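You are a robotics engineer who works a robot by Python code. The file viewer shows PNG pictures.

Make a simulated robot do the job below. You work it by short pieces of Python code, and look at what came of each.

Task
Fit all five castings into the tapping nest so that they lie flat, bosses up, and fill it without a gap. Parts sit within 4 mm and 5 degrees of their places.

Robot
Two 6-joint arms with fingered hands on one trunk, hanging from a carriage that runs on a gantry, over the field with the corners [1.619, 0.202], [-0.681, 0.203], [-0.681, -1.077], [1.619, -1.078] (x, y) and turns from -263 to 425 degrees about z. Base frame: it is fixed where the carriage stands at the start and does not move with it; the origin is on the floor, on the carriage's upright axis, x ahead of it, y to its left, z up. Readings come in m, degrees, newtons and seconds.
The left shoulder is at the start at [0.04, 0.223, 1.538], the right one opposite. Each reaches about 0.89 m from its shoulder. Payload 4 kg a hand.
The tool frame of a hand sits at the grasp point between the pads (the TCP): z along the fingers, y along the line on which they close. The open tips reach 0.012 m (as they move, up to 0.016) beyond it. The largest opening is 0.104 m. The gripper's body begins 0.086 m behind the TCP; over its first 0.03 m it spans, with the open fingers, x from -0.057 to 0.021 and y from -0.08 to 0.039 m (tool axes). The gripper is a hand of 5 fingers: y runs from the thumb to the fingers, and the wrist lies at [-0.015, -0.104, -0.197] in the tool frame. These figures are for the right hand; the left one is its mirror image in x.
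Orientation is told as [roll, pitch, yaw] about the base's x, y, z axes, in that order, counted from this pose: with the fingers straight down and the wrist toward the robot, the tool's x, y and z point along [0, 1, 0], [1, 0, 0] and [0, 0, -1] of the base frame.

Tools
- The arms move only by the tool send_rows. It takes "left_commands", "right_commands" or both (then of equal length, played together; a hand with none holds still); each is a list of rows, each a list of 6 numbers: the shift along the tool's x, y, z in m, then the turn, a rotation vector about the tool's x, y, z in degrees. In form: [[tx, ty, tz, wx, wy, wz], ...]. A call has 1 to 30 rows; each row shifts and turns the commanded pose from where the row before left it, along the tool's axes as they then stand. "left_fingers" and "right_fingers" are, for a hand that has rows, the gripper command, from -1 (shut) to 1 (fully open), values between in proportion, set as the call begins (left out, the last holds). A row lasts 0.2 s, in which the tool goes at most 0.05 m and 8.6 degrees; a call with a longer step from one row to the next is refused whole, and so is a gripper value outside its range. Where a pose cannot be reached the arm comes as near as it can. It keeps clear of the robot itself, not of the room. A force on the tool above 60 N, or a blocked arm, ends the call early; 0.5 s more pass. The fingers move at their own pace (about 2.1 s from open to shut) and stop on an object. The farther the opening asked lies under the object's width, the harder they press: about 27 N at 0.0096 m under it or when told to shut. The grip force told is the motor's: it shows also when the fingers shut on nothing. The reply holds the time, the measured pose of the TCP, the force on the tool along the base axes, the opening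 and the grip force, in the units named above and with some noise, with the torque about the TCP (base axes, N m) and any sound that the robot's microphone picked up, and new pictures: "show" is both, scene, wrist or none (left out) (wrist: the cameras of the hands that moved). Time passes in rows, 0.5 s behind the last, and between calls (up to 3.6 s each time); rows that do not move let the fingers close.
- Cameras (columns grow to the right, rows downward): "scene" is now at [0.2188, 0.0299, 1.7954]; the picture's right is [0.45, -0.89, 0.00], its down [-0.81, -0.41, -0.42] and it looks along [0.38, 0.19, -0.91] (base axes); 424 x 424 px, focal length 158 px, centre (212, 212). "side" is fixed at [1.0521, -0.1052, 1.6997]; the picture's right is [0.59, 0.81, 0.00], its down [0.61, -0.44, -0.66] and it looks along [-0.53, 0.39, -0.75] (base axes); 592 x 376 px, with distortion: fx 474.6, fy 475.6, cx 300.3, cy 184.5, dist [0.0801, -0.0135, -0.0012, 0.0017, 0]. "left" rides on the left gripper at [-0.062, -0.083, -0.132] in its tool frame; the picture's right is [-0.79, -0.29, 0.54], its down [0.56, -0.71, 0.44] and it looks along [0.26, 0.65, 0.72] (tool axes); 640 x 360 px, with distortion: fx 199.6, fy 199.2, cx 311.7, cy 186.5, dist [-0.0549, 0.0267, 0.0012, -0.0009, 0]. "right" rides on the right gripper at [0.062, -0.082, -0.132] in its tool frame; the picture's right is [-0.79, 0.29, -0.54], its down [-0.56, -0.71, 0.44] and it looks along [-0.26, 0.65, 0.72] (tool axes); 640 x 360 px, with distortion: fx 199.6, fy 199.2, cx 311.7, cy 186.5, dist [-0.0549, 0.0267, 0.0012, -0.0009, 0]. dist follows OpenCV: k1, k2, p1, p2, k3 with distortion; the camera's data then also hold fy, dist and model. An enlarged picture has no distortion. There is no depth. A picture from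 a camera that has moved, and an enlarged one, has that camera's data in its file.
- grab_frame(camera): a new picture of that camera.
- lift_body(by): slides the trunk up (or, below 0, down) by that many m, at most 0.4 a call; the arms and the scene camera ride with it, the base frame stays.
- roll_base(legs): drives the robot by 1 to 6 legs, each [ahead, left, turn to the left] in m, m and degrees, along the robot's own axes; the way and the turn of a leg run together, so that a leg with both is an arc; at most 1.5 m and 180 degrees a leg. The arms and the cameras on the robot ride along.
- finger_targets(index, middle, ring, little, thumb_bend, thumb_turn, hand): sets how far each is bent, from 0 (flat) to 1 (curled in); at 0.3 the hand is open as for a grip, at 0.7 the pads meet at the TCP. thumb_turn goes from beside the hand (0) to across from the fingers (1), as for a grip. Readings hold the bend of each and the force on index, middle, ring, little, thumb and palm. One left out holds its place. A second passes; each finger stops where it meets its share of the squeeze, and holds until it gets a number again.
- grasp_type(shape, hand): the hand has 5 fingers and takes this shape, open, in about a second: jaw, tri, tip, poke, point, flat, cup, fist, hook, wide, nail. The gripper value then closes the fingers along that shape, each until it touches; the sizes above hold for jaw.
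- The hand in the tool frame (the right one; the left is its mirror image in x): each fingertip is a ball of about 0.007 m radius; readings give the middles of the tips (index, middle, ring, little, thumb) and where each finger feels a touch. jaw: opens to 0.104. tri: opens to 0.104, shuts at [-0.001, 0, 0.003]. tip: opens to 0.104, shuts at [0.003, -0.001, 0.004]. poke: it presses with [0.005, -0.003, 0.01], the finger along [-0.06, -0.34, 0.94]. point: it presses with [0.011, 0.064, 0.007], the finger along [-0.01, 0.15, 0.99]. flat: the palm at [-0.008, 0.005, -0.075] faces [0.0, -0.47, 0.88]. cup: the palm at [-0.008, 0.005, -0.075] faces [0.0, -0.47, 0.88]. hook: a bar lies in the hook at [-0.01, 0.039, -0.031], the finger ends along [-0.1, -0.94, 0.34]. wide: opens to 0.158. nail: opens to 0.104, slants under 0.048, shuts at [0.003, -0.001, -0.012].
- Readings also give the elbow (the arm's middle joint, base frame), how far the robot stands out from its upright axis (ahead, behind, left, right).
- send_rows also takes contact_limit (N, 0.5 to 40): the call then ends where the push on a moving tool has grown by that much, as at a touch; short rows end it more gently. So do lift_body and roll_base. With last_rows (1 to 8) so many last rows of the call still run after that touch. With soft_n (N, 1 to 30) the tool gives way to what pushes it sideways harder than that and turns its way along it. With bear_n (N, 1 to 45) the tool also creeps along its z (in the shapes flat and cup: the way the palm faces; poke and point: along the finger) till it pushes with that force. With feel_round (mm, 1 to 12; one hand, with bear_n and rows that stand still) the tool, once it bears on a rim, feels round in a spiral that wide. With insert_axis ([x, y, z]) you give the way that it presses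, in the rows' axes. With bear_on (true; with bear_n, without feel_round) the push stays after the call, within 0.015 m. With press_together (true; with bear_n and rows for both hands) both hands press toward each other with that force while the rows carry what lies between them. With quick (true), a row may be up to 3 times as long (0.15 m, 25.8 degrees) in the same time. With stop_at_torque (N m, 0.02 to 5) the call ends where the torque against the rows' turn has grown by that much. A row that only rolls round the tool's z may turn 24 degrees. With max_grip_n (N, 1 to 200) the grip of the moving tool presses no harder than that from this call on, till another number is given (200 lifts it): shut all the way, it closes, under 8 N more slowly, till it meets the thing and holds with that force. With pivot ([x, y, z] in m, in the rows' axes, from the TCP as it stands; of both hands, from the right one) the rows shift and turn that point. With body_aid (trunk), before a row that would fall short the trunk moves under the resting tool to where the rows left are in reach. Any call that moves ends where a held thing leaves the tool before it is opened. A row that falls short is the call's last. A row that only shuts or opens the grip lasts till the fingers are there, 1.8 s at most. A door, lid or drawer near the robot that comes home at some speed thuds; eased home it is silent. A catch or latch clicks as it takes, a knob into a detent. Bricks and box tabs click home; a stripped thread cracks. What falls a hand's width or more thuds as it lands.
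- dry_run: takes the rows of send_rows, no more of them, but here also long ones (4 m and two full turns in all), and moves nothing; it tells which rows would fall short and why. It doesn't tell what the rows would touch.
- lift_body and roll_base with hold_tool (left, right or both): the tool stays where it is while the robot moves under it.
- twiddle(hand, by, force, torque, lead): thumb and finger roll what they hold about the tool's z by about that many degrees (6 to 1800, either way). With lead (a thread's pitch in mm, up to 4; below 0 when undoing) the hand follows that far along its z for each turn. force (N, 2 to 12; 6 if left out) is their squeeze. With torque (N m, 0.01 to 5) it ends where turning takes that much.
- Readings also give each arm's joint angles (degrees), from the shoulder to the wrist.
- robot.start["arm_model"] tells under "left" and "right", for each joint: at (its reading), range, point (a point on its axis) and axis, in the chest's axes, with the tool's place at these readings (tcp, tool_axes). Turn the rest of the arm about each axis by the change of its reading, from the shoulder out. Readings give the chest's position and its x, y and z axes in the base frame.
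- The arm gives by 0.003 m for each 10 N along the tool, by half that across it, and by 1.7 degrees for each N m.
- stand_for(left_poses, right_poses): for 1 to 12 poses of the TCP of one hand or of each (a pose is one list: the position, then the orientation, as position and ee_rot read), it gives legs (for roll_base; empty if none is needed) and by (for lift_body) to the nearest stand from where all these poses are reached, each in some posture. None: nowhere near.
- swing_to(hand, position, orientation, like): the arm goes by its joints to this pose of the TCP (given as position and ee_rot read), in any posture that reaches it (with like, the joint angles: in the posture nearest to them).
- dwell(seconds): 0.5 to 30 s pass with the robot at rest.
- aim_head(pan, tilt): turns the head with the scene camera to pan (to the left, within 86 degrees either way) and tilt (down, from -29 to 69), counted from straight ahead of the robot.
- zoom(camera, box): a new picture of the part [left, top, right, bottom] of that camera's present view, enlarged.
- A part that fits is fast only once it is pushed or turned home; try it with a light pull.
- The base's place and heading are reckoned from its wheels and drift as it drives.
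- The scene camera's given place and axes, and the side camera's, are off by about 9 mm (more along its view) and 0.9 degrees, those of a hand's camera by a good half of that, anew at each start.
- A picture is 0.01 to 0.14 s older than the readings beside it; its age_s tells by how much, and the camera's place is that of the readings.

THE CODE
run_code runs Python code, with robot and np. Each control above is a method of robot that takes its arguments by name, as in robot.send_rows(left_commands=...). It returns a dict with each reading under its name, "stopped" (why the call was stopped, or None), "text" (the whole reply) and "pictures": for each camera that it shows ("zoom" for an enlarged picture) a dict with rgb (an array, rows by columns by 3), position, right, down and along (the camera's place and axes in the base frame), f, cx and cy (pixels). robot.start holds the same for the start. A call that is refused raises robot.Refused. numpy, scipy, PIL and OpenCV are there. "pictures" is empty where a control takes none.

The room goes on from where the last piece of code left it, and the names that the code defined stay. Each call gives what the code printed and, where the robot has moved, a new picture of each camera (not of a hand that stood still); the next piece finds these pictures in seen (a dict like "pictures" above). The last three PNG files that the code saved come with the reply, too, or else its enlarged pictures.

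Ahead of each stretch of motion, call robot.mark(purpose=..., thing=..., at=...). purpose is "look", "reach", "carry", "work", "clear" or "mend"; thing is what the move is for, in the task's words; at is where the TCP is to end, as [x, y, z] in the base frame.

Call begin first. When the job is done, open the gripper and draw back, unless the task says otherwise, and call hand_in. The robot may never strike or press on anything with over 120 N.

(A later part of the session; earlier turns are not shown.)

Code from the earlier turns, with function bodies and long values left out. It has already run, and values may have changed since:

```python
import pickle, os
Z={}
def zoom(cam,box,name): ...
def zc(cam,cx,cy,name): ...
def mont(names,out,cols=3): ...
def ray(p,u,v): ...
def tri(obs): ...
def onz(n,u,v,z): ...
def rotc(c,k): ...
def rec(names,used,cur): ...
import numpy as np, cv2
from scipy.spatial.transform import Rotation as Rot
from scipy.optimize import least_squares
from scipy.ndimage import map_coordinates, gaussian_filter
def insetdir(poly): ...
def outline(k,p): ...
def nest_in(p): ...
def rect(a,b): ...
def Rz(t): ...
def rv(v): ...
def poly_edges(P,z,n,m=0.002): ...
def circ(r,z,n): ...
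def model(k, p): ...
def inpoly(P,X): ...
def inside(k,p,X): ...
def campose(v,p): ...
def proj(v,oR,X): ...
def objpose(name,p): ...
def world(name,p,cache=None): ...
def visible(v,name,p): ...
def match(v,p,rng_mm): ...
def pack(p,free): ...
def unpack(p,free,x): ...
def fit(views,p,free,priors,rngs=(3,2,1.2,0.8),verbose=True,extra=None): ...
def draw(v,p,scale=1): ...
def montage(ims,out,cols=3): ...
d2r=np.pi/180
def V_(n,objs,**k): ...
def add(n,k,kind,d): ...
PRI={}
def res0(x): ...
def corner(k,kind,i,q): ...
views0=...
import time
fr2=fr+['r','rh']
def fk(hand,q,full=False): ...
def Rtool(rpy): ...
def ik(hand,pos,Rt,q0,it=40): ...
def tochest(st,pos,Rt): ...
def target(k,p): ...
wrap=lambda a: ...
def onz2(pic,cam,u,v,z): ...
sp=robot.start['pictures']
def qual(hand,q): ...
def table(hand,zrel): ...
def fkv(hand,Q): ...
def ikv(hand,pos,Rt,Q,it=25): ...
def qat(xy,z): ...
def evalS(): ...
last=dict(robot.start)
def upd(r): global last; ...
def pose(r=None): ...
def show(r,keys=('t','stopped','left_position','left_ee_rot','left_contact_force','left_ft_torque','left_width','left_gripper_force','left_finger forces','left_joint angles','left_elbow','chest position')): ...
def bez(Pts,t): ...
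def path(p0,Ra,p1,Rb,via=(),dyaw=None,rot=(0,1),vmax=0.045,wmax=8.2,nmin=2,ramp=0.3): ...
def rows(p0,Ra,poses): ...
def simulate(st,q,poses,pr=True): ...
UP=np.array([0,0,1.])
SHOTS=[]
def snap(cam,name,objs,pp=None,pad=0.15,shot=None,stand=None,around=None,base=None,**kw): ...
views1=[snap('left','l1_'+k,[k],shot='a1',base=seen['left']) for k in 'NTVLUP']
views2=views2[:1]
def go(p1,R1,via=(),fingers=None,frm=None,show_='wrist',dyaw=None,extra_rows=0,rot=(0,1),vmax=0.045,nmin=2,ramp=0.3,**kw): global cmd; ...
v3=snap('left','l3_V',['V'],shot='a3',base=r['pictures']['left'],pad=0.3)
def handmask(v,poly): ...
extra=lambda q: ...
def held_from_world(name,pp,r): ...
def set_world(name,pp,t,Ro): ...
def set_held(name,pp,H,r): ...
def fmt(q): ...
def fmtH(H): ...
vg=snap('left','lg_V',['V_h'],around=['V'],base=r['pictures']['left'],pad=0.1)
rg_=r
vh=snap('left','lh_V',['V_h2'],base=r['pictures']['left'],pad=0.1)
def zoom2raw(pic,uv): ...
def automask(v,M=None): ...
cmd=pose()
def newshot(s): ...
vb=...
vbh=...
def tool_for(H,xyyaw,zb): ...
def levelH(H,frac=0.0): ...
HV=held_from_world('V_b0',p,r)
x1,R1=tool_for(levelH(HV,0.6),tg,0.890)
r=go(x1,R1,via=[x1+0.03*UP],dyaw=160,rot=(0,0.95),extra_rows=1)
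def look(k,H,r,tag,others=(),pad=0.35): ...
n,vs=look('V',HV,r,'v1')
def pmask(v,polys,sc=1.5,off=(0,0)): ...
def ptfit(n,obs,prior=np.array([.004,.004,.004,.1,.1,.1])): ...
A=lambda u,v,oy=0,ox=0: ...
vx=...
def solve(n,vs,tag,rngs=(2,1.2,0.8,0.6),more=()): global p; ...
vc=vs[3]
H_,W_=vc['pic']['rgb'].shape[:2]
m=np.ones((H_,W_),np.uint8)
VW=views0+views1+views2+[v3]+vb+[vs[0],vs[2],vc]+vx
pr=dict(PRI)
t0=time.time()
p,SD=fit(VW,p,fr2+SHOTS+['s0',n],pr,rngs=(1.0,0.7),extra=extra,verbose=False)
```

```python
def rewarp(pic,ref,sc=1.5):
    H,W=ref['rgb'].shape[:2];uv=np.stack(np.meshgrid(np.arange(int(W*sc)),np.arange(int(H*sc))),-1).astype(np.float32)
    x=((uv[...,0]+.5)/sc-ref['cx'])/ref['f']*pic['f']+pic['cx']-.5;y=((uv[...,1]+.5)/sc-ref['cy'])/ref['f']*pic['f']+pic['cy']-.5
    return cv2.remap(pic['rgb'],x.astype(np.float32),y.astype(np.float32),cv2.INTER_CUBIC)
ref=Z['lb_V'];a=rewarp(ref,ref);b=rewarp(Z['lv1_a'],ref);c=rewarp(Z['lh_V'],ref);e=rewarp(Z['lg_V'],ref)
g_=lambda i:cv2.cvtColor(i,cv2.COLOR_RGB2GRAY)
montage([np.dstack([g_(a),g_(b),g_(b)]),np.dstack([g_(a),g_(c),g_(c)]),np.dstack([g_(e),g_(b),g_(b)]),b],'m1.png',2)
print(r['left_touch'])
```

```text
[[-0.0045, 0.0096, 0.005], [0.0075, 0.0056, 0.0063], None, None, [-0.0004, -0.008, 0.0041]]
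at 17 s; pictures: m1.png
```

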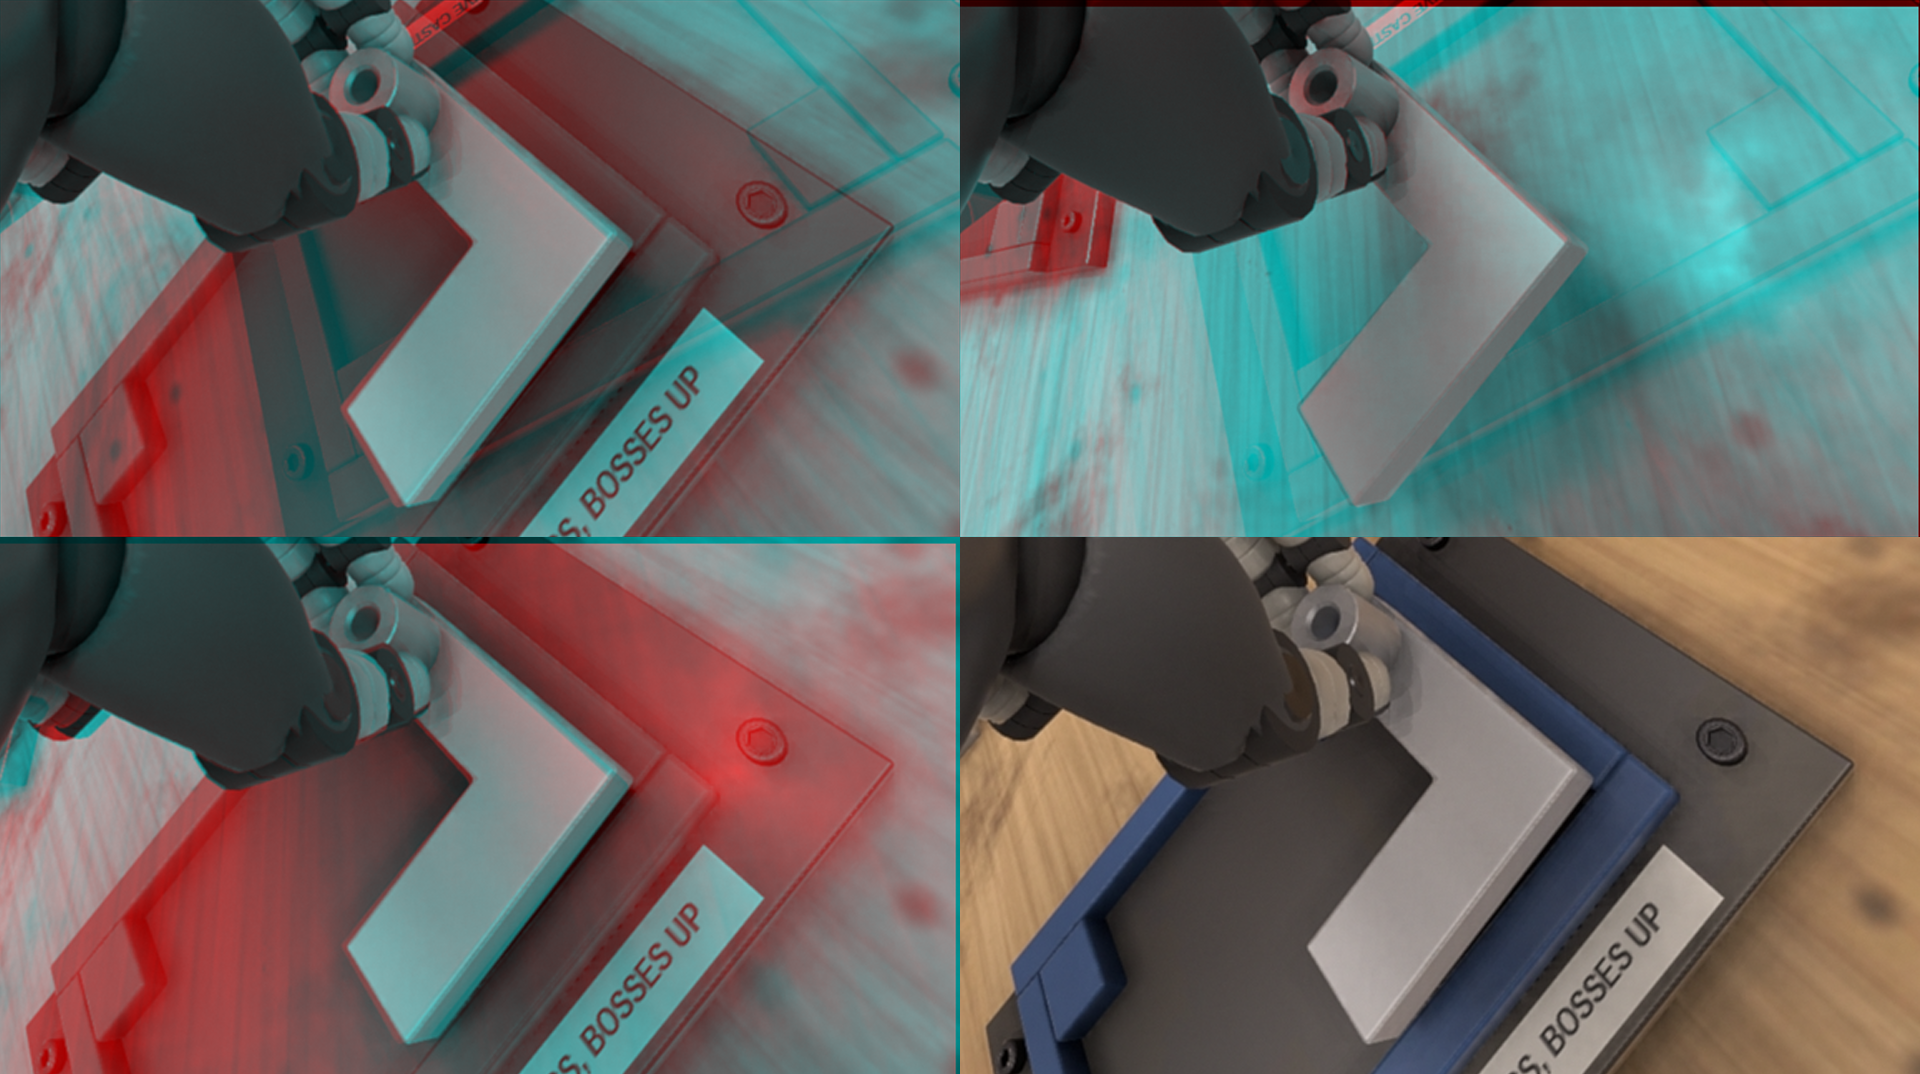

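```python
RB={'top':0.001,'bot':0.001,'boss':0.0008,'hole':0,'foot':0,'ntop':0.0012,'otop':0.0012,'ptop':0.001,'obot':0.0012,'nbot':0.0012}
KW={'top':1,'bot':0.7,'boss':0.8,'hole':0.4,'foot':0.15,'ntop':1,'otop':1,'ptop':0.7,'obot':0.4,'nbot':0.3}
def rounding(name,p,oR,X,T,K):
    t,Ro=objpose(name,p);up=Ro[:,2]
    a=np.where(np.isin(K,['bot','obot','nbot'])[:,None],-up,up)
    b=np.cross(T,up)*np.where(np.isin(K,['ntop','nbot']),-1,1)[:,None]
    D=oR[0]-X;da=(D*a).sum(1);db=(D*b).sum(1);L=np.hypot(da,db);da/=L;db/=L
    crease=(da>0)&(db>0)
    na=np.where(crease,0.707,abs(db));nb=np.where(crease,0.707,abs(da))
    rb=np.array([RB[k] for k in K])
    return rb[:,None]*((na-1)[:,None]*a+(nb-1)[:,None]*b),crease
def match(v,p,rng_mm):
    if 'sm2' not in v: v['sm2']=gaussian_filter(v['pic']['rgb'].astype(float)/20,(0.7,0.7,0))
    im=v['sm2'];oR=campose(v,p);M=[]
    for name in v.get('fit',v['objs']):
        vis=visible(v,name,p);idx=np.where(vis)[0]
        if not len(idx): continue
        X,T,K=world(name,p);X,T,K=X[idx],T[idx],K[idx]
        off,crease=rounding(name,p,oR,X,T,K)
        uv0=proj(v,oR,X);X=X+off
        uv=proj(v,oR,X);t=proj(v,oR,X+T*1e-4)-uv;t/=np.linalg.norm(t,axis=1)[:,None];n=np.c_[-t[:,1],t[:,0]]
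        Y=(X-oR[0])@oR[1];ppm=v['pic']['f']/Y[:,2]/1000
        rp=np.maximum(rng_mm*ppm,2.0);s=np.linspace(-1,1,41)[None,:]*rp[:,None]
        def samp(ss):
            acc=0
            for a in (-3,-1.5,0,1.5,3):
                aa=a*np.where(np.isin(K,['boss','hole','foot']),0.3,np.minimum(1,ppm/2.5))[:,None,None]
                Q=uv[:,None,:]+ss[...,None]*n[:,None,:]+aa*t[:,None,:]
                acc=acc+np.stack([map_coordinates(im[...,c],[Q[...,1],Q[...,0]],order=1,mode='nearest') for c in range(3)],-1)
            return acc/5
        G=np.linalg.norm(samp(s+0.7)-samp(s-0.7),axis=-1)
        Gw=G*np.exp(-0.5*(np.linspace(-1,1,41)/0.9)**2)
        pk=np.zeros_like(G,bool);pk[:,1:-1]=(G[:,1:-1]>=G[:,:-2])&(G[:,1:-1]>=G[:,2:])
        j=np.argmax(Gw*pk,1);ar=np.arange(len(j));ok=pk[ar,j]&(G[ar,j]>0.3)
        tgt=uv0+s[ar,j][:,None]*n
        sig=np.hypot(0.3,np.where(crease,0.4,0.13)*ppm)
        w=np.array([KW[k] for k in K])*np.minimum(G[ar,j]/0.9,1)/sig*v.get('w',1)
        M.append((name,idx[ok],tgt[ok],n[ok],w[ok],ppm[ok]))
    return M
def fit(views,p,free,priors,rngs=(3,2,1.2,0.8),verbose=True,extra=None,its=3):
    GEO={'c','g','h','hb','r','rh','zt','tp','hw','w','e','pa','pb','py'}
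    for rng in rngs:
        MM=[match(v,p,rng) for v in views]
        def vres(i,q,cache,wc):
            v=views[i];oR=campose(v,q);r=[np.zeros(0)]
            for name,idx,tgt,n,w,ppm in MM[i]:
                if name not in wc: wc[name]=world(name,q,cache)[0]
                r.append(((proj(v,oR,wc[name][idx])-tgt)*n).sum(1)*w)
            return np.concatenate(r)
        def pres(q):
            r=[np.zeros(0)]+[np.atleast_1d((q[k]-m)/s) for k,(m,s) in priors.items() if k in free]
            if extra: r.append(extra(q))
            return np.concatenate(r)
        def dep(i,k):
            v=views[i]
            return k in GEO or k in [m[0] for m in MM[i]] or k[:-2] in (v['cam'],v.get('shot')) or k==v.get('stand')
        keys=[k for k in free for _ in range(np.size(p[k]))]
        for it in range(its):
            x0=pack(p,free);c0={};w0={};R_=[vres(i,p,c0,w0) for i in range(len(views))];o=np.r_[0,np.cumsum([len(a) for a in R_])];pr0=pres(p)
            J=np.zeros((o[-1]+len(pr0),len(x0)))
            for j,k in enumerate(keys):
                x=x0.copy();x[j]+=1e-6;q=unpack(p,free,x);cache={} if k in GEO else c0;wc={} if k in GEO else {a:b for a,b in w0.items() if a!=k}
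                for i in range(len(views)):
                    if dep(i,k): J[o[i]:o[i+1],j]=(vres(i,q,cache,wc)-R_[i])/1e-6
                J[o[-1]:,j]=(pres(q)-pr0)/1e-6
            e0=np.concatenate(R_+[pr0]);dx=np.zeros(len(x0));c=max(1.0,rng*1.5)
            for _ in range(12):
                e=e0+J@dx;W=np.ones(len(e));W[:o[-1]]=0.25/(1+(e[:o[-1]]/c)**2)
                Hs=J.T@(J*W[:,None])+np.eye(len(x0))*1e-3;dx=-np.linalg.solve(Hs,J.T@(W*e0))
            p=unpack(p,free,x0+dx)
            if abs(dx).max()<3e-4: break
    SD=unpack(p,free,np.sqrt(np.diag(np.linalg.inv(Hs))))
    if verbose:
        for v,M in zip(views,MM):
            oR=campose(v,p);s=v['name']+': '
            for name,idx,tgt,n,w,ppm in M:
                if len(idx): e=((proj(v,oR,world(name,p)[0][idx])-tgt)*n).sum(1)/ppm;s+='%s n=%d med=%.2f; '%(name,len(idx),np.median(abs(e)))
            print(s)
    return p,{k:SD[k] for k in free}
t0=time.time()
pr=dict(PRI);pr[n]=(p[n].copy(),np.array([.004,.004,.004,.1,.1,.1]))
p,SD=fit(VW,p,fr2+SHOTS+['s0',n],pr,rngs=(1.2,0.9,0.7,0.7),extra=extra,verbose=True);print(time.time()-t0)
for k in fr2+['s0','v1_t','v1_r','b0_t','b0_r']: print(k,np.round(p[k],5),np.round(SD[k],4))
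solve(n,vs+vx,'v1',rngs=(0.8,0.6))
print(fmtH(held_from_world(n,p,r)))
```

```text
s_P: P n=103 med=0.21; 
s_U: U n=102 med=0.13; 
s_T: T n=106 med=0.19; 
s_V: V n=98 med=0.25; 
s_L: L n=66 med=0.14; 
s_n1: N n=169 med=0.15; 
s_n2: N n=97 med=0.17; 
s_n3: N n=137 med=0.15; 
s_n4: N n=101 med=0.21; 
c_1: P n=103 med=0.24; U n=109 med=0.24; 
c_2: T n=128 med=0.20; V n=101 med=0.20; L n=97 med=0.28; 
c_n: N n=264 med=0.21; 
l_P: P n=84 med=0.19; 
l_U: U n=110 med=0.24; 
l_T: T n=116 med=0.15; 
l_V: V n=74 med=0.21; 
l_L: L n=90 med=0.27; 
l_n: N n=269 med=0.16; 
r_n1: N n=80 med=0.11; 
r_n2: N n=125 med=0.16; 
r_P: P n=87 med=0.21; 
l1_N: N n=269 med=0.17; 
l1_T: T n=122 med=0.14; 
l1_V: V n=80 med=0.20; 
l1_L: L n=84 med=0.31; 
l1_U: U n=110 med=0.26; 
l1_P: P n=85 med=0.24; 
l2_V: V n=84 med=0.11; 
l3_V: V n=65 med=0.13; 
lb_N: N n=199 med=0.22; 
lb_L: L n=91 med=0.28; 
cb_L: L n=98 med=0.25; 
cb_T: T n=125 med=0.25; 
cb_P: P n=98 med=0.20; 
sb_L: L n=88 med=0.15; 
lv1_a: V_v1 n=62 med=0.10; N n=134 med=0.15; 
sv1: V_v1 n=61 med=0.14; N n=80 med=0.17; 
cv1: V_v1 n=13 med=0.17; N n=114 med=0.19; 
lv1_P: P n=91 med=0.21; 
lv1_U: U n=91 med=0.17; 
10.230239629745483
py -0.00985 0.0001
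c 0.02398 0.0001
g 0.00051 0.0
h 0.0145 0.0001
hb 0.02203 0.0001
zt 0.8602 0.0007
tp 0.01249 0.0001
hw 0.01015 0.0001
w 0.01201 0.0001
e 0.00026 0.0
pa 0.12407 0.0003
pb 0.0703 0.0002
P [0.9088 0.3138 0.2573] [0.0007 0.0007 0.003 ]
U [ 0.7952  0.4569 -0.1183] [0.0006 0.0006 0.003 ]
T [ 0.5038  0.4899 -0.0632] [0.0007 0.0007 0.0028]
V [ 0.3114  0.311  -0.8784] [0.0009 0.0009 0.0028]
L [0.4517 0.165  0.6198] [0.0006 0.0006 0.0027]
N [0.6197 0.258  0.0016] [0.0004 0.0004 0.0023]
side_t [-0.0028 -0.0029 -0.0066] [0.0014 0.0008 0.0022]
side_r [ 0.0121 -0.0108  0.0012] [0.0005 0.0016 0.0017]
scene_t [0.0035 0.0091 0.0128] [0.0012 0.0012 0.0021]
scene_r [0.0041 0.0075 0.0087] [0.001  0.0014 0.0021]
left_t [-0.0008  0.0006 -0.0028] [0.0005 0.0005 0.0007]
left_r [-0.0058  0.0029 -0.0033] [0.0015 0.0015 0.0018]
right_t [-0.0001 -0.006  -0.0089] [0.0011 0.0009 0.0007]
right_r [-0.0065 -0.0031 -0.0009] [0.0013 0.0017 0.0019]
r 0.00997 0.0
rh 0.00385 0.0001
s0 [-0.0001 -0.0005 -0.0004] [0.0009 0.0009 0.0008]
v1_t [-0.0001  0.0001  0.0002] [0.0005 0.0005 0.0003]
v1_r [-0.0008  0.001  -0.0011] [0.0011 0.001  0.001 ]
b0_t [ 0.0001 -0.0001 -0.    ] [0.0004 0.0004 0.0003]
b0_r [-0.0012 -0.0004  0.0001] [0.0014 0.0012 0.0011]
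lv1_a: V_v1 n=63 med=0.11; N n=134 med=0.15; 
lv1_b: V_v1 n=65 med=0.13; N n=138 med=0.13; 
sv1: V_v1 n=60 med=0.13; N n=79 med=0.17; 
cv1: V_v1 n=13 med=0.18; N n=114 med=0.18; 
lv1_P: P n=90 med=0.22; 
lv1_U: U n=88 med=0.16; 
V_v1 xyz [693.6 268.3 891.6] mm yaw 91.31 tilt [1.74 0.48] | sd xyz [0.2 0.2 0.4] mm yaw 0.21 tilt [0.52 0.37]
shot [-0.14  0.09  0.18] [-0.05  0.06 -0.07]
off target mm [ 2.03 -1.77] yaw 1.22
in tool [-3.1  0.3 26.6] mm, yaw 23.19, up [-0.69 -0.04]
at 17 s; pictures: none, as the robot has not moved
```

```python
rb0=dict(last);rb0.update(left_position=[0.6257, 0.2523, 0.9488],left_ee_rot=[0.0, 0.0, -92.7])
rh0=dict(last);rh0.update(left_position=[0.3103, 0.3122, 0.9494],left_ee_rot=[0.1, 0.1, -73.0])
va=dict(vs[0]);va['shot']=None;va['fit']=['V_x'];va['objs']=['V_x'];p['V_x']=p[n].copy()
vb0=dict(vbh[0]);vb0['shot']=None
for v,nn,rr in ((vg,'V_h',rg_),(vh,'V_h2',rh0),(vb0,'V_b0',rb0),(va,'V_x',r)):
    pr={nn:(p[nn].copy(),np.array([.005,.005,.005,.1,.1,.1]))}
    p,SD=fit([v],p,[nn],pr,rngs=(1.5,1.0,0.8,0.6));print(fmt(p[nn]),'| sd',fmt(SD[nn]));print('   ',fmtH(held_from_world(nn,p,rr)))
# side view of the hover at the stand (a different direction)
sv=vbh[1];H_,W_=sv['pic']['rgb'].shape[:2];m=np.ones((H_,W_),np.uint8)
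cv2.fillPoly(m,[np.array([(990,990),(1010,980),(1110,1030),(1065,1125),(975,1075),(990,1040)])-[640,848],np.array([(822,1128),(850,1112),(885,1092),(900,1100),(858,1148)])-[640,848]],0);sv['mask']=m
p,SD=fit([vbh[0],sv,vb[0],vb[1]],p,['V_b0','b0_t','b0_r'],{**PRI,'V_b0':(p['V_b0'].copy(),np.array([.005,.005,.005,.1,.1,.1]))},rngs=(2,1.2,0.8,0.6));print(fmtH(held_from_world('V_b0',p,rb0)),fmt(SD['V_b0']))
montage([draw(v,p,1.5) for v in (vg,vb0,va,sv)],'m1.png',2)
```

```text
lg_V: V_h n=60 med=0.07; 
xyz [310.5 310.  859.3] mm yaw -50.83 tilt [0.47 0.45] | sd xyz [0.4 0.1 0.7] mm yaw 0.35 tilt [0.63 0.87]
    in tool [-0.7  1.6 28.6] mm, yaw 22.16, up [0.39 0.48]
lh_V: V_h2 n=63 med=0.14; 
xyz [309.1 310.2 919.9] mm yaw -51.77 tilt [1.24 1.27] | sd xyz [0.4 0.2 0.7] mm yaw 0.35 tilt [0.74 0.91]
    in tool [-1.8  1.6 29.5] mm, yaw 21.22, up [0.96 1.46]
lb_V: V_b0 n=63 med=0.14; 
xyz [625.7 250.8 920.3] mm yaw -70.77 tilt [1.33 0.37] | sd xyz [0.4 0.2 0.7] mm yaw 0.35 tilt [0.82 0.79]
    in tool [ 0.   1.5 28.5] mm, yaw 21.93, up [0.43 1.31]
lv1_a: V_x n=62 med=0.08; 
xyz [693.9 268.3 891.1] mm yaw 91.25 tilt [ 1.16 -0.02] | sd xyz [0.3 0.3 0.7] mm yaw 0.34 tilt [0.9  0.62]
    in tool [-3.4  0.4 27.1] mm, yaw 23.14, up [-0.01  0.31]
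lb_V: V_b0 n=61 med=0.10; 
sb_V: V_b0 n=35 med=0.16; 
lb_N: N n=200 med=0.24; 
lb_L: L n=91 med=0.26; 
in tool [-0.1  1.5 27.8] mm, yaw 21.80, up [1.24 1.2 ] xyz [0.3 0.2 0.4] mm yaw 0.20 tilt [0.58 0.63]
at 17 s; pictures: m1.png
```

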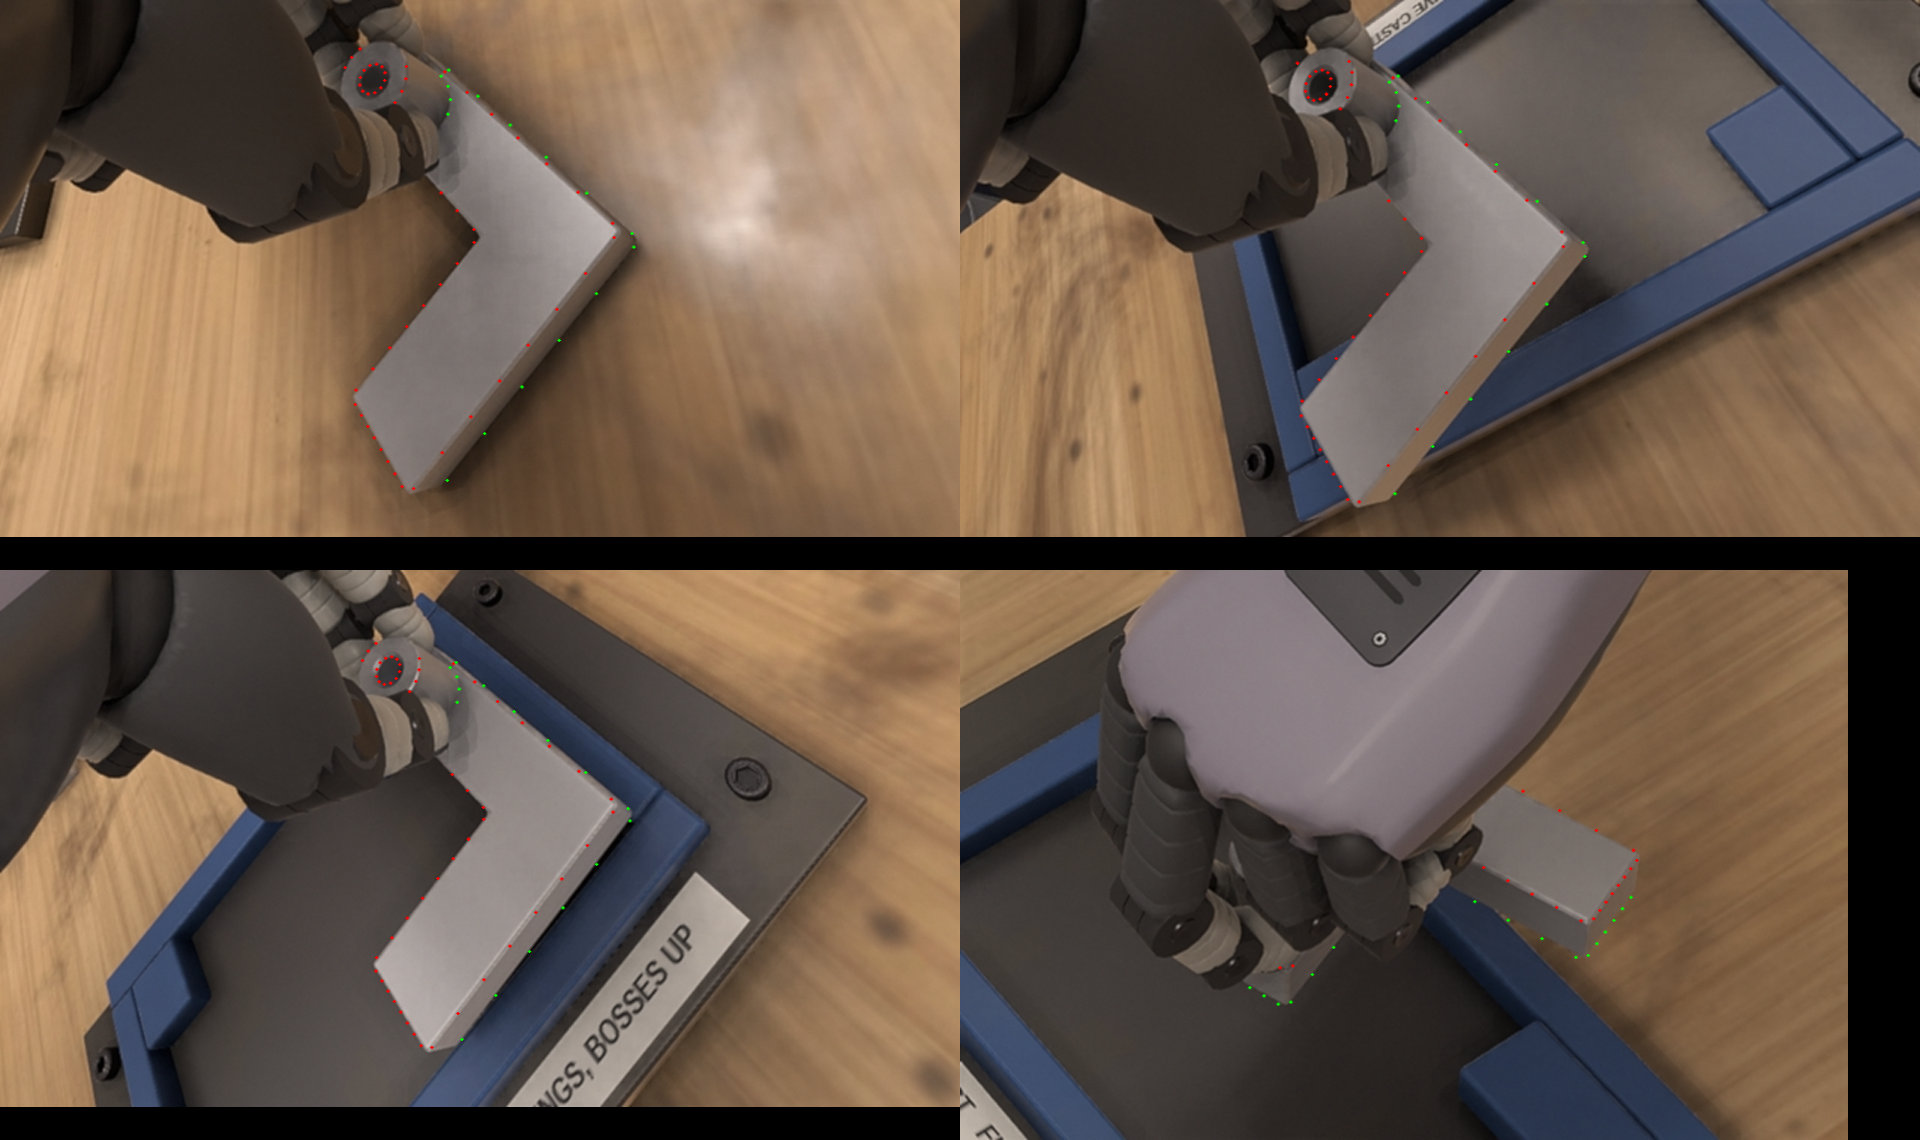

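```python
def picR(pic):
    R=np.array([pic['right'],pic['down'],pic['along']]).T;U,_,Vt=np.linalg.svd(R);return U@Vt
prs=[(sp['left'],robot.start),(vg['pic'],rg_),(vh['pic'],rh0),(vb0['pic'],rb0),(va['pic'],r),
 (views1[0]['pic'],dict(left_position=[0.4082, 0.4966, 1.0462],left_ee_rot=[-0.1,0,-0.1])),(views2[0]['pic'],dict(left_position=[0.3119, 0.3096, 0.945],left_ee_rot=[0,-0.2,-73.1])),(v3['pic'],dict(left_position=[0.3115, 0.3118, 0.8855],left_ee_rot=[0.1,0.1,-73.0]))]
MT=[];MR=[]
for pic,rr in prs:
    x,R=pose(rr);MT.append(R.T@(pic['position']-x));MR.append(R.T@picR(pic))
MRm=Rot.from_matrix(np.array(MR)).mean().as_matrix();MTm=np.mean(MT,0)
for a,b in zip(MT,MR): print((a*1000).round(1),(Rot.from_matrix(b@MRm.T).as_rotvec()/d2r).round(2))
print(MTm,MRm.T)
def toolpose(v,pp):
    pic=v['pic'];Rc=picR(pic);R=Rc@MRm.T;x=pic['position']-R@MTm;s=v.get('shot')
    if s: R2=rv(pp[s+'_r'])@R;x=pic['position']+pp[s+'_t']-R2@MTm;R=R2
    return x,R
def heldv(name,v,pp):
    t,Ro=objpose(name,pp);x,R=toolpose(v,pp);return R.T@(t-x),R.T@Ro
for v,nn in ((vg,'V_h'),(vh,'V_h2'),(vbh[0],'V_b0'),(va,'V_x'),(vs[0],n)): print(nn,fmtH(heldv(nn,v,p)))
print('tool by camera',toolpose(vs[0],p)[0],'cmd',cmd[0],'read',pose()[0],(Rot.from_matrix(toolpose(vs[0],p)[1]@cmd[1].T).as_rotvec()/d2r).round(2))
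```

```text
[ -62.6  -83.4 -131.9] [ 0.    0.11 -0.07]
[ -61.2  -82.5 -132.4] [-0.11 -0.12 -0.02]
[ -62.   -82.2 -131.4] [-0.14 -0.12 -0.04]
[ -60.3  -81.9 -132.4] [0.08 0.02 0.08]
[ -63.   -83.1 -133.6] [ 0.11 -0.12  0.  ]
[ -62.1  -81.5 -130.6] [ 0.01  0.17 -0.11]
[ -61.5  -81.7 -132.6] [0.04 0.15 0.17]
[ -61.6  -82.3 -133.4] [ 0.01 -0.08 -0.01]
[-0.0618 -0.0823 -0.1323] [[-0.7892 -0.2876  0.5426]
 [ 0.5574 -0.7064  0.4363]
 [ 0.2578  0.6468  0.7178]]
V_h in tool [-1.   1.5 28.7] mm, yaw 22.14, up [0.27 0.59]
V_h2 in tool [-1.3  1.2 28.6] mm, yaw 21.18, up [0.84 1.6 ]
V_b0 in tool [-1.7  1.1 28. ] mm, yaw 21.86, up [1.28 1.19]
V_x in tool [-1.8  1.4 28.1] mm, yaw 23.14, up [-0.14  0.2 ]
V_v1 in tool [-1.7  1.5 27.8] mm, yaw 23.26, up [-0.78 -0.22]
tool by camera [0.6914 0.267  0.9193] cmd [0.6903 0.2682 0.9188] read [0.6906 0.2685 0.9182] [ 0.28 -0.14 -0.19]
at 17 s; pictures: none, as the robot has not moved
```

```python
def corrected(n,xyyaw,zb,tiltfrac=1.0):
    t,Ro=objpose(n,p);Rp=rv(np.r_[p[n][4:],0]*(1-tiltfrac))@Rz(xyyaw[2]);D=Rp@Ro.T
    return np.array([xyyaw[0],xyyaw[1],zb])+D@(cmd[0]-t),D@cmd[1]
RIM=p['zt']+p['tp']+p['hw'];FLOOR=p['zt']+p['tp'];print(RIM,FLOOR)
tg=target('V',p)+[-0.0006,0,0]
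x1,R1=corrected(n,tg,RIM+0.0025,0.85);HV=heldv(n,vs[0],p);print((x1-cmd[0])*1000)
r=go(x1,R1,extra_rows=1)
def look(k,H,r,tag,others=(),pad=0.35,scene=True):
    n=k+'_'+tag;newshot(tag);b=r['pictures']['left'];ob=[n,'N',*others]
    x,R=toolpose(dict(pic=b),p);set_world(n,p,x+R@H[0],R@H[1])
    vs=[automask(snap('left','l'+tag+'_a',ob,around=[n],base=b,shot=tag,pad=pad*0.4)),
        automask(snap('left','l'+tag+'_b',ob,around=['N'],base=b,shot=tag,pad=0.02,w=0.7)),
        snap('side','s'+tag,ob,around=[n],pad=pad)]
    if scene:
        newshot(tag+'c');PRI[tag+'c_r']=(0,0.03*d2r);vs.append(snap('scene','c'+tag,ob,around=[n],shot=tag+'c'))
    return n,vs
def copymask(v,old,grow=5):
    H,W=v['pic']['rgb'].shape[:2];uv=np.stack(np.meshgrid(np.arange(W),np.arange(H)),-1).astype(np.float32);a,b=v['pic'],old['pic']
    x=(uv[...,0]-a['cx'])/a['f']*b['f']+b['cx'];y=(uv[...,1]-a['cy'])/a['f']*b['f']+b['cy']
    m=cv2.remap(old['mask'],x.astype(np.float32),y.astype(np.float32),cv2.INTER_NEAREST,borderMode=cv2.BORDER_REPLICATE)
    v['mask']=cv2.dilate(m,np.ones((2*grow+1,2*grow+1),np.uint8));return v
old=vs;n,vs=look('V',HV,r,'v2');copymask(vs[2],old[2],8);copymask(vs[3],old[3],2)
def prealign(n,v,tag):
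    # shift the held part together with the hand camera until the fixed things match
    global p
    H=heldv(n,v[0],p);vv=[dict(a,fit=[o for o in a['objs'] if o!=n]) for a in v]
    p,_=fit(vv,p,[tag+'_t',tag+'_r'],{tag+'_t':(0,0.001),tag+'_r':(0,0.15*d2r)},rngs=(3,2,1.2),verbose=False)
    x,R=toolpose(v[0],p);set_world(n,p,x+R@H[0],R@H[1])
prealign(n,vs[:2],'v2');solve(n,vs,'v2',more=['v2c_t']);print(fmtH(heldv(n,vs[0],p)))
montage([draw(v,p,1.5) for v in [vs[0],vs[2]]],'m1.png',2)
```

```text
0.8828373600169047 0.8726865188797321
[-2.808   2.5521 -6.2923]
t 18.2; stopped None; left_position [0.6895, 0.2711, 0.9122]; left_ee_rot [-0.6, 0.2, 66.9]; left_contact_force [0.3, 0.3, -2.0]; left_ft_torque [0.04, 0.0, 0.02]; left_width 0.0078; left_gripper_force 26.8; left_finger forces [15.0, 12.7, 0.0, 0.1, 24.8, 0.0]; left_joint angles [-6.3, -3.8, 0.0, 88.7, -41.0, -81.5, 92.2]; left_elbow [0.3259, 0.241, 1.1451]; chest position [0.2281, 0.0643, 1.4884]; 
  rows 3 meas-cmd mm [ 2.   0.4 -0.3] deg [ 0.1  -0.07 -0.11]
lv2_a: V_v2 n=62 med=0.11; N n=129 med=0.10; 
lv2_b: V_v2 n=60 med=0.12; N n=138 med=0.11; 
sv2: V_v2 n=46 med=0.19; N n=82 med=0.21; 
cv2: V_v2 n=11 med=0.10; N n=108 med=0.17; 
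V_v2 xyz [690.9 270.4 885.3] mm yaw 88.41 tilt [-0.52  0.06] | sd xyz [0.2 0.2 0.5] mm yaw 0.23 tilt [0.56 0.38]
shot [ 0.68 -0.45  0.66] [ 0.07  0.01 -0.04]
off target mm [-0.73  0.3 ] yaw -1.68
in tool [-1.8  1.4 27.7] mm, yaw 21.70, up [-0.3  0.2]
at 18 s; pictures: scene, left, side, m1.png
```

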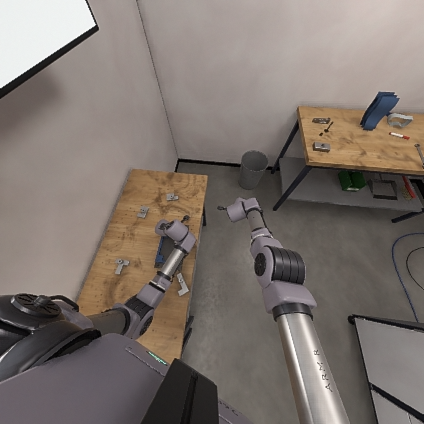

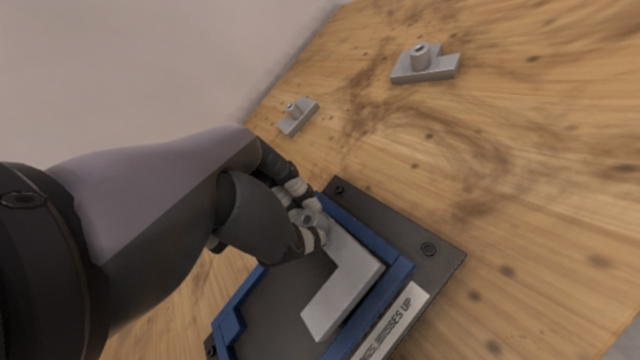

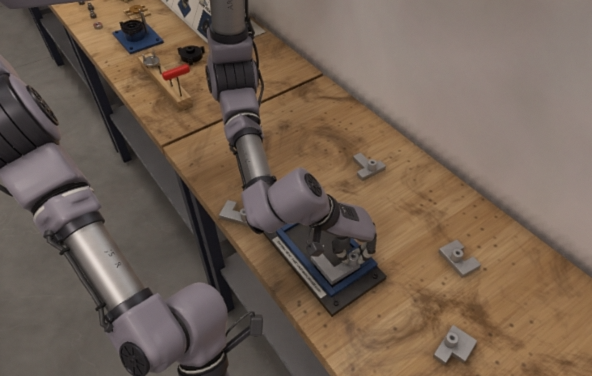

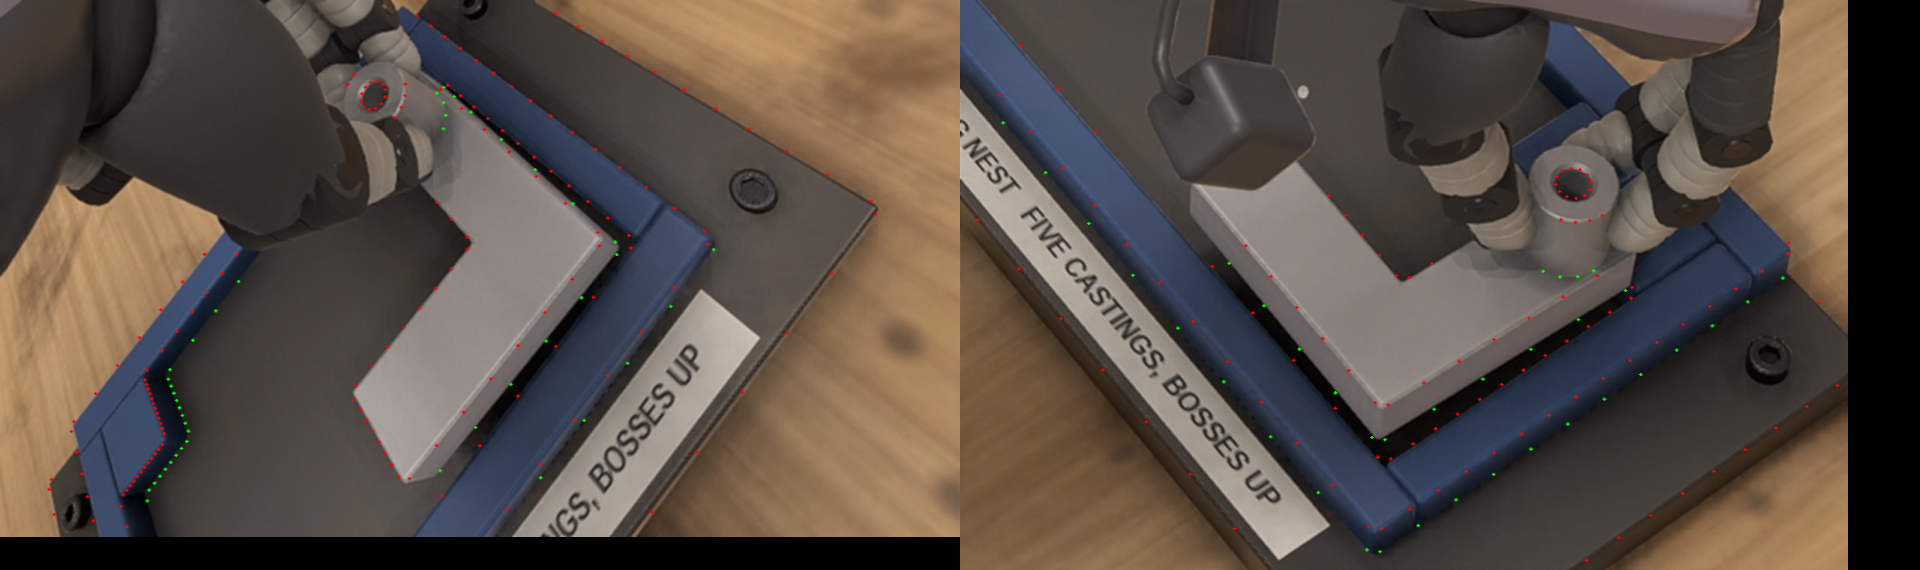

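```python
def seq(poses,limit=None,show_='wrist',**kw):
    global cmd
    rw=rows(*cmd,poses)
    if limit: kw['contact_limit']=limit
    r=upd(robot.send_rows(left_commands=rw,show=show_,**kw));show(r)
    print('  meas-cmd mm',((pose()[0]-poses[-1][0])*1000).round(1))
    cmd=poses[-1] if not r['stopped'] else (np.r_[poses[-1][0][:2],pose()[0][2]],poses[-1][1])
    return r
tg=target('V',p);HV=heldv(n,vs[0],p)
ps=[corrected(n,tg+[-0.0006,0,-0.8*d2r],RIM+0.0018,0.6),corrected(n,tg+[-0.0006,0,-0.8*d2r],RIM-0.003,0.6),
    corrected(n,tg+[-0.0001,0,-0.5*d2r],RIM-0.0065,0.6),corrected(n,tg+[0.0003,0,-0.3*d2r],FLOOR+0.0012,0.6),corrected(n,tg+[0.0003,0,-0.3*d2r],FLOOR-0.0002,0.6)]
r=seq(ps,limit=5)
old=vs;n,vs=look('V',HV,r,'v3');copymask(vs[2],old[2],8);copymask(vs[3],old[3],2)
prealign(n,vs[:2],'v3');solve(n,vs,'v3',more=['v3c_t']);print(fmtH(heldv(n,vs[0],p)))
montage([draw(v,p,1.5) for v in [vs[0],vs[2]]],'m1.png',2)
```

```text
t 19.4; stopped None; left_position [0.6884, 0.2713, 0.9023]; left_ee_rot [-0.6, 0.1, 68.4]; left_contact_force [-2.0, 2.6, 2.3]; left_ft_torque [-0.06, 0.01, 0.01]; left_width 0.0078; left_gripper_force 27.2; left_finger forces [16.9, 15.0, 0.0, 0.0, 25.9, 0.0]; left_joint angles [-5.4, -3.8, 0.0, 85.6, -41.3, -80.8, 95.0]; left_elbow [0.3318, 0.2415, 1.1445]; chest position [0.2281, 0.0645, 1.4885]; 
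  meas-cmd mm [-0.1  1.1  2.6]
lv3_a: V_v3 n=60 med=0.20; N n=127 med=0.10; 
lv3_b: V_v3 n=57 med=0.18; N n=138 med=0.11; 
sv3: V_v3 n=35 med=0.22; N n=83 med=0.27; 
cv3: V_v3 n=8 med=0.18; N n=108 med=0.18; 
V_v3 xyz [692.  268.9 873.9] mm yaw 88.23 tilt [-5.05 -0.62] | sd xyz [0.3 0.3 0.5] mm yaw 0.33 tilt [0.64 0.47]
shot [ 0.52 -0.5   0.58] [ 0.04 -0.01 -0.02]
off target mm [ 0.34 -1.25] yaw -1.86
in tool [-2.6  0.2 27.4] mm, yaw 19.96, up [2.08 4.4 ]
at 19 s; pictures: scene, left, side, m1.png
```

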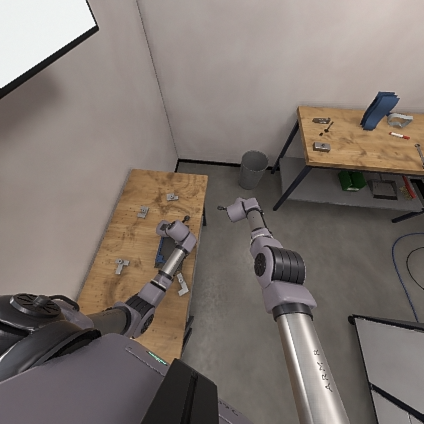

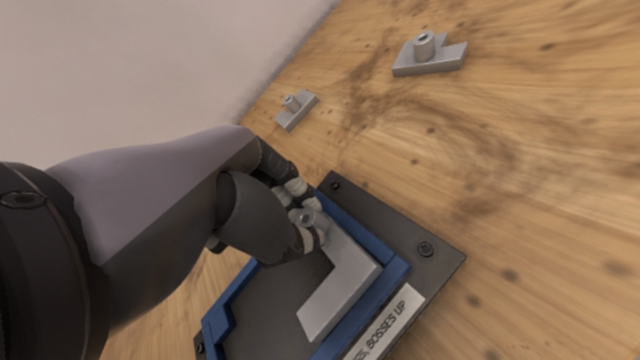

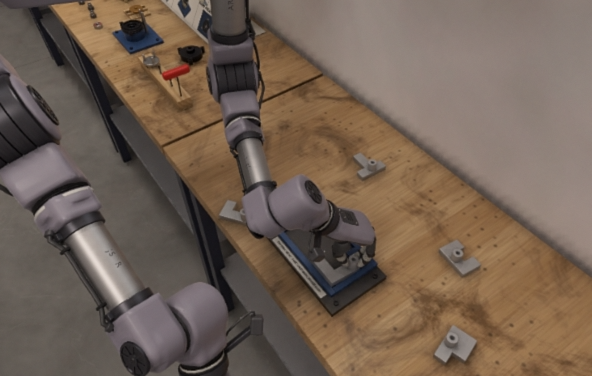

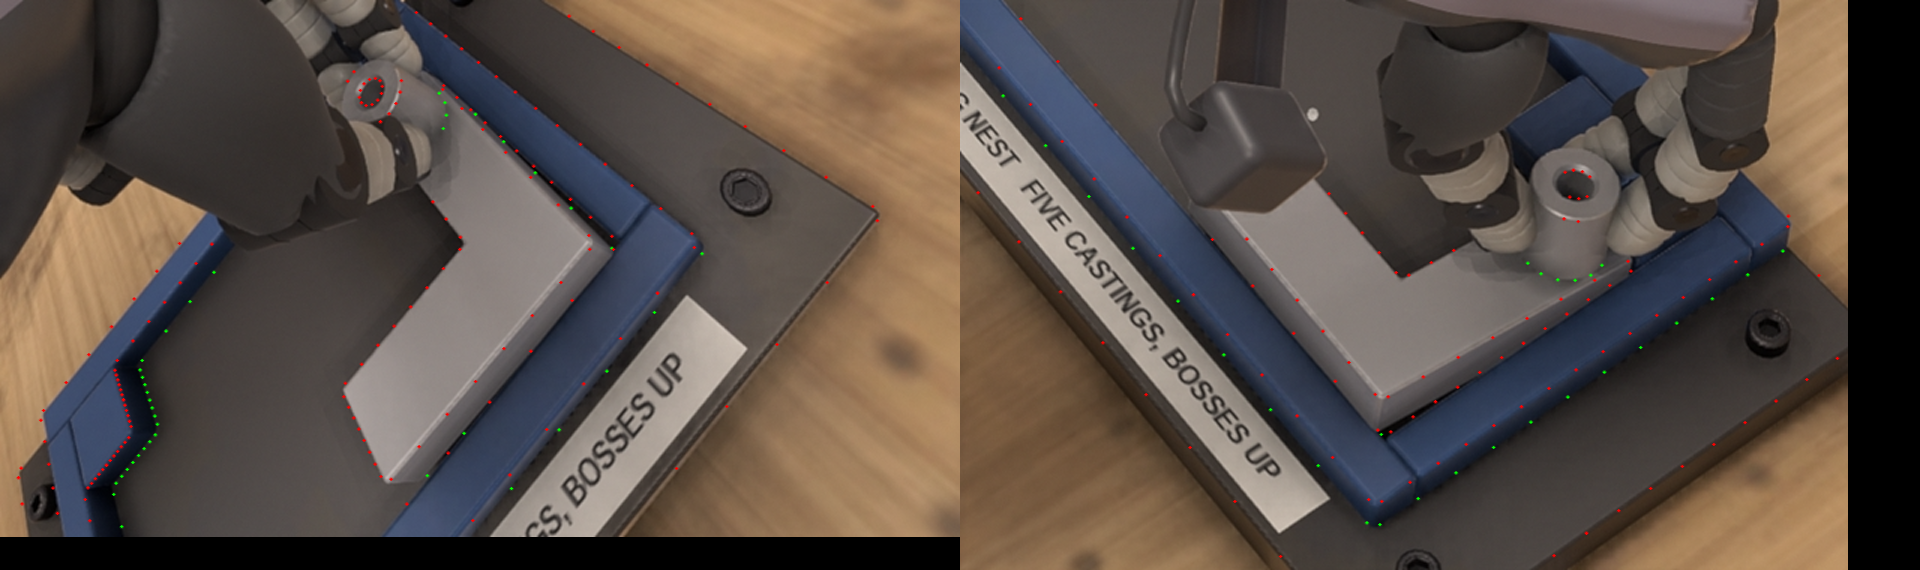

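```python
pmask(vs[2],[[(1130,0),(1790,0),(1775,170),(1690,235),(1630,262),(1608,250),(1622,185),(1600,150),(1560,145),(1528,175),(1535,250),(1500,258),(1440,225),(1380,170),(1330,165),(1275,218),(1190,212),(1150,130)]],off=(960,0))
solve(n,vs,'v3',rngs=(2.5,2,1.5,1.2,0.8,0.6),more=['v3c_t'])
def corners(n,z=0):
    t,Ro=objpose(n,p);O=outline(n[0],p);X=np.c_[O,np.full(len(O),z)]@Ro.T+t;tn,Rn=objpose('N',p)
    Y=(X-tn)@Rn;Y[:,:2]+=np.array([3.5,2])*p['c'];Y[:,2]-=p['tp'];return (Y*1000).round(1)
print(corners(n))
zoom('left',[280,230,410,350],'z1');zoom('side',[300,245,380,300],'z2')
montage([draw(vs[0],p,1.5),draw(vs[2],p,1.5),cv2.resize(Z['z1']['rgb'],None,fx=1.5,fy=1.5),cv2.resize(Z['z2']['rgb'],None,fx=1.5,fy=1.5)],'m1.png',2)
os.remove('z1.png');os.remove('z2.png')
```

```text
lv3_a: V_v3 n=59 med=0.17; N n=127 med=0.10; 
lv3_b: V_v3 n=59 med=0.18; N n=138 med=0.11; 
sv3: V_v3 n=47 med=0.19; N n=85 med=0.27; 
cv3: V_v3 n=8 med=0.15; N n=108 med=0.18; 
V_v3 xyz [692.  268.8 873.9] mm yaw 88.22 tilt [-5.16 -0.68] | sd xyz [0.3 0.3 0.5] mm yaw 0.31 tilt [0.6  0.46]
shot [ 0.52 -0.5   0.58] [ 0.04 -0.01 -0.02]
off target mm [ 0.35 -1.28] yaw -1.87
[[165.7  -0.9   6.7]
 [168.   69.7   0.3]
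 [145.1  70.4  -0. ]
 [143.5  22.7   4.3]
 [ 95.6  24.2   3.6]
 [ 94.8   1.4   5.6]]
z1 {'position': array([0.715 , 0.1713, 1.0334]), 'right': array([ 0.6297, -0.5613, -0.537 ]), 'down': array([-0.7769, -0.4518, -0.4386]), 'along': array([ 0.0036,  0.6934, -0.7205]), 'f': 574.9, 'cx': 220.5, 'cy': -126.1, 'age_s': 0.035, 'rgb': (358, 640, 3)}
z2 {'position': array([ 1.0521, -0.1052,  1.6997]), 'right': array([0.5901, 0.8073, 0.    ]), 'down': array([ 0.608 , -0.4444, -0.658 ]), 'along': array([-0.5312,  0.3883, -0.753 ]), 'f': 3298.5, 'cx': 21.2, 'cy': -418.4, 'age_s': 0.049, 'rgb': (380, 592, 3)}
at 19 s; pictures: m1.png
```

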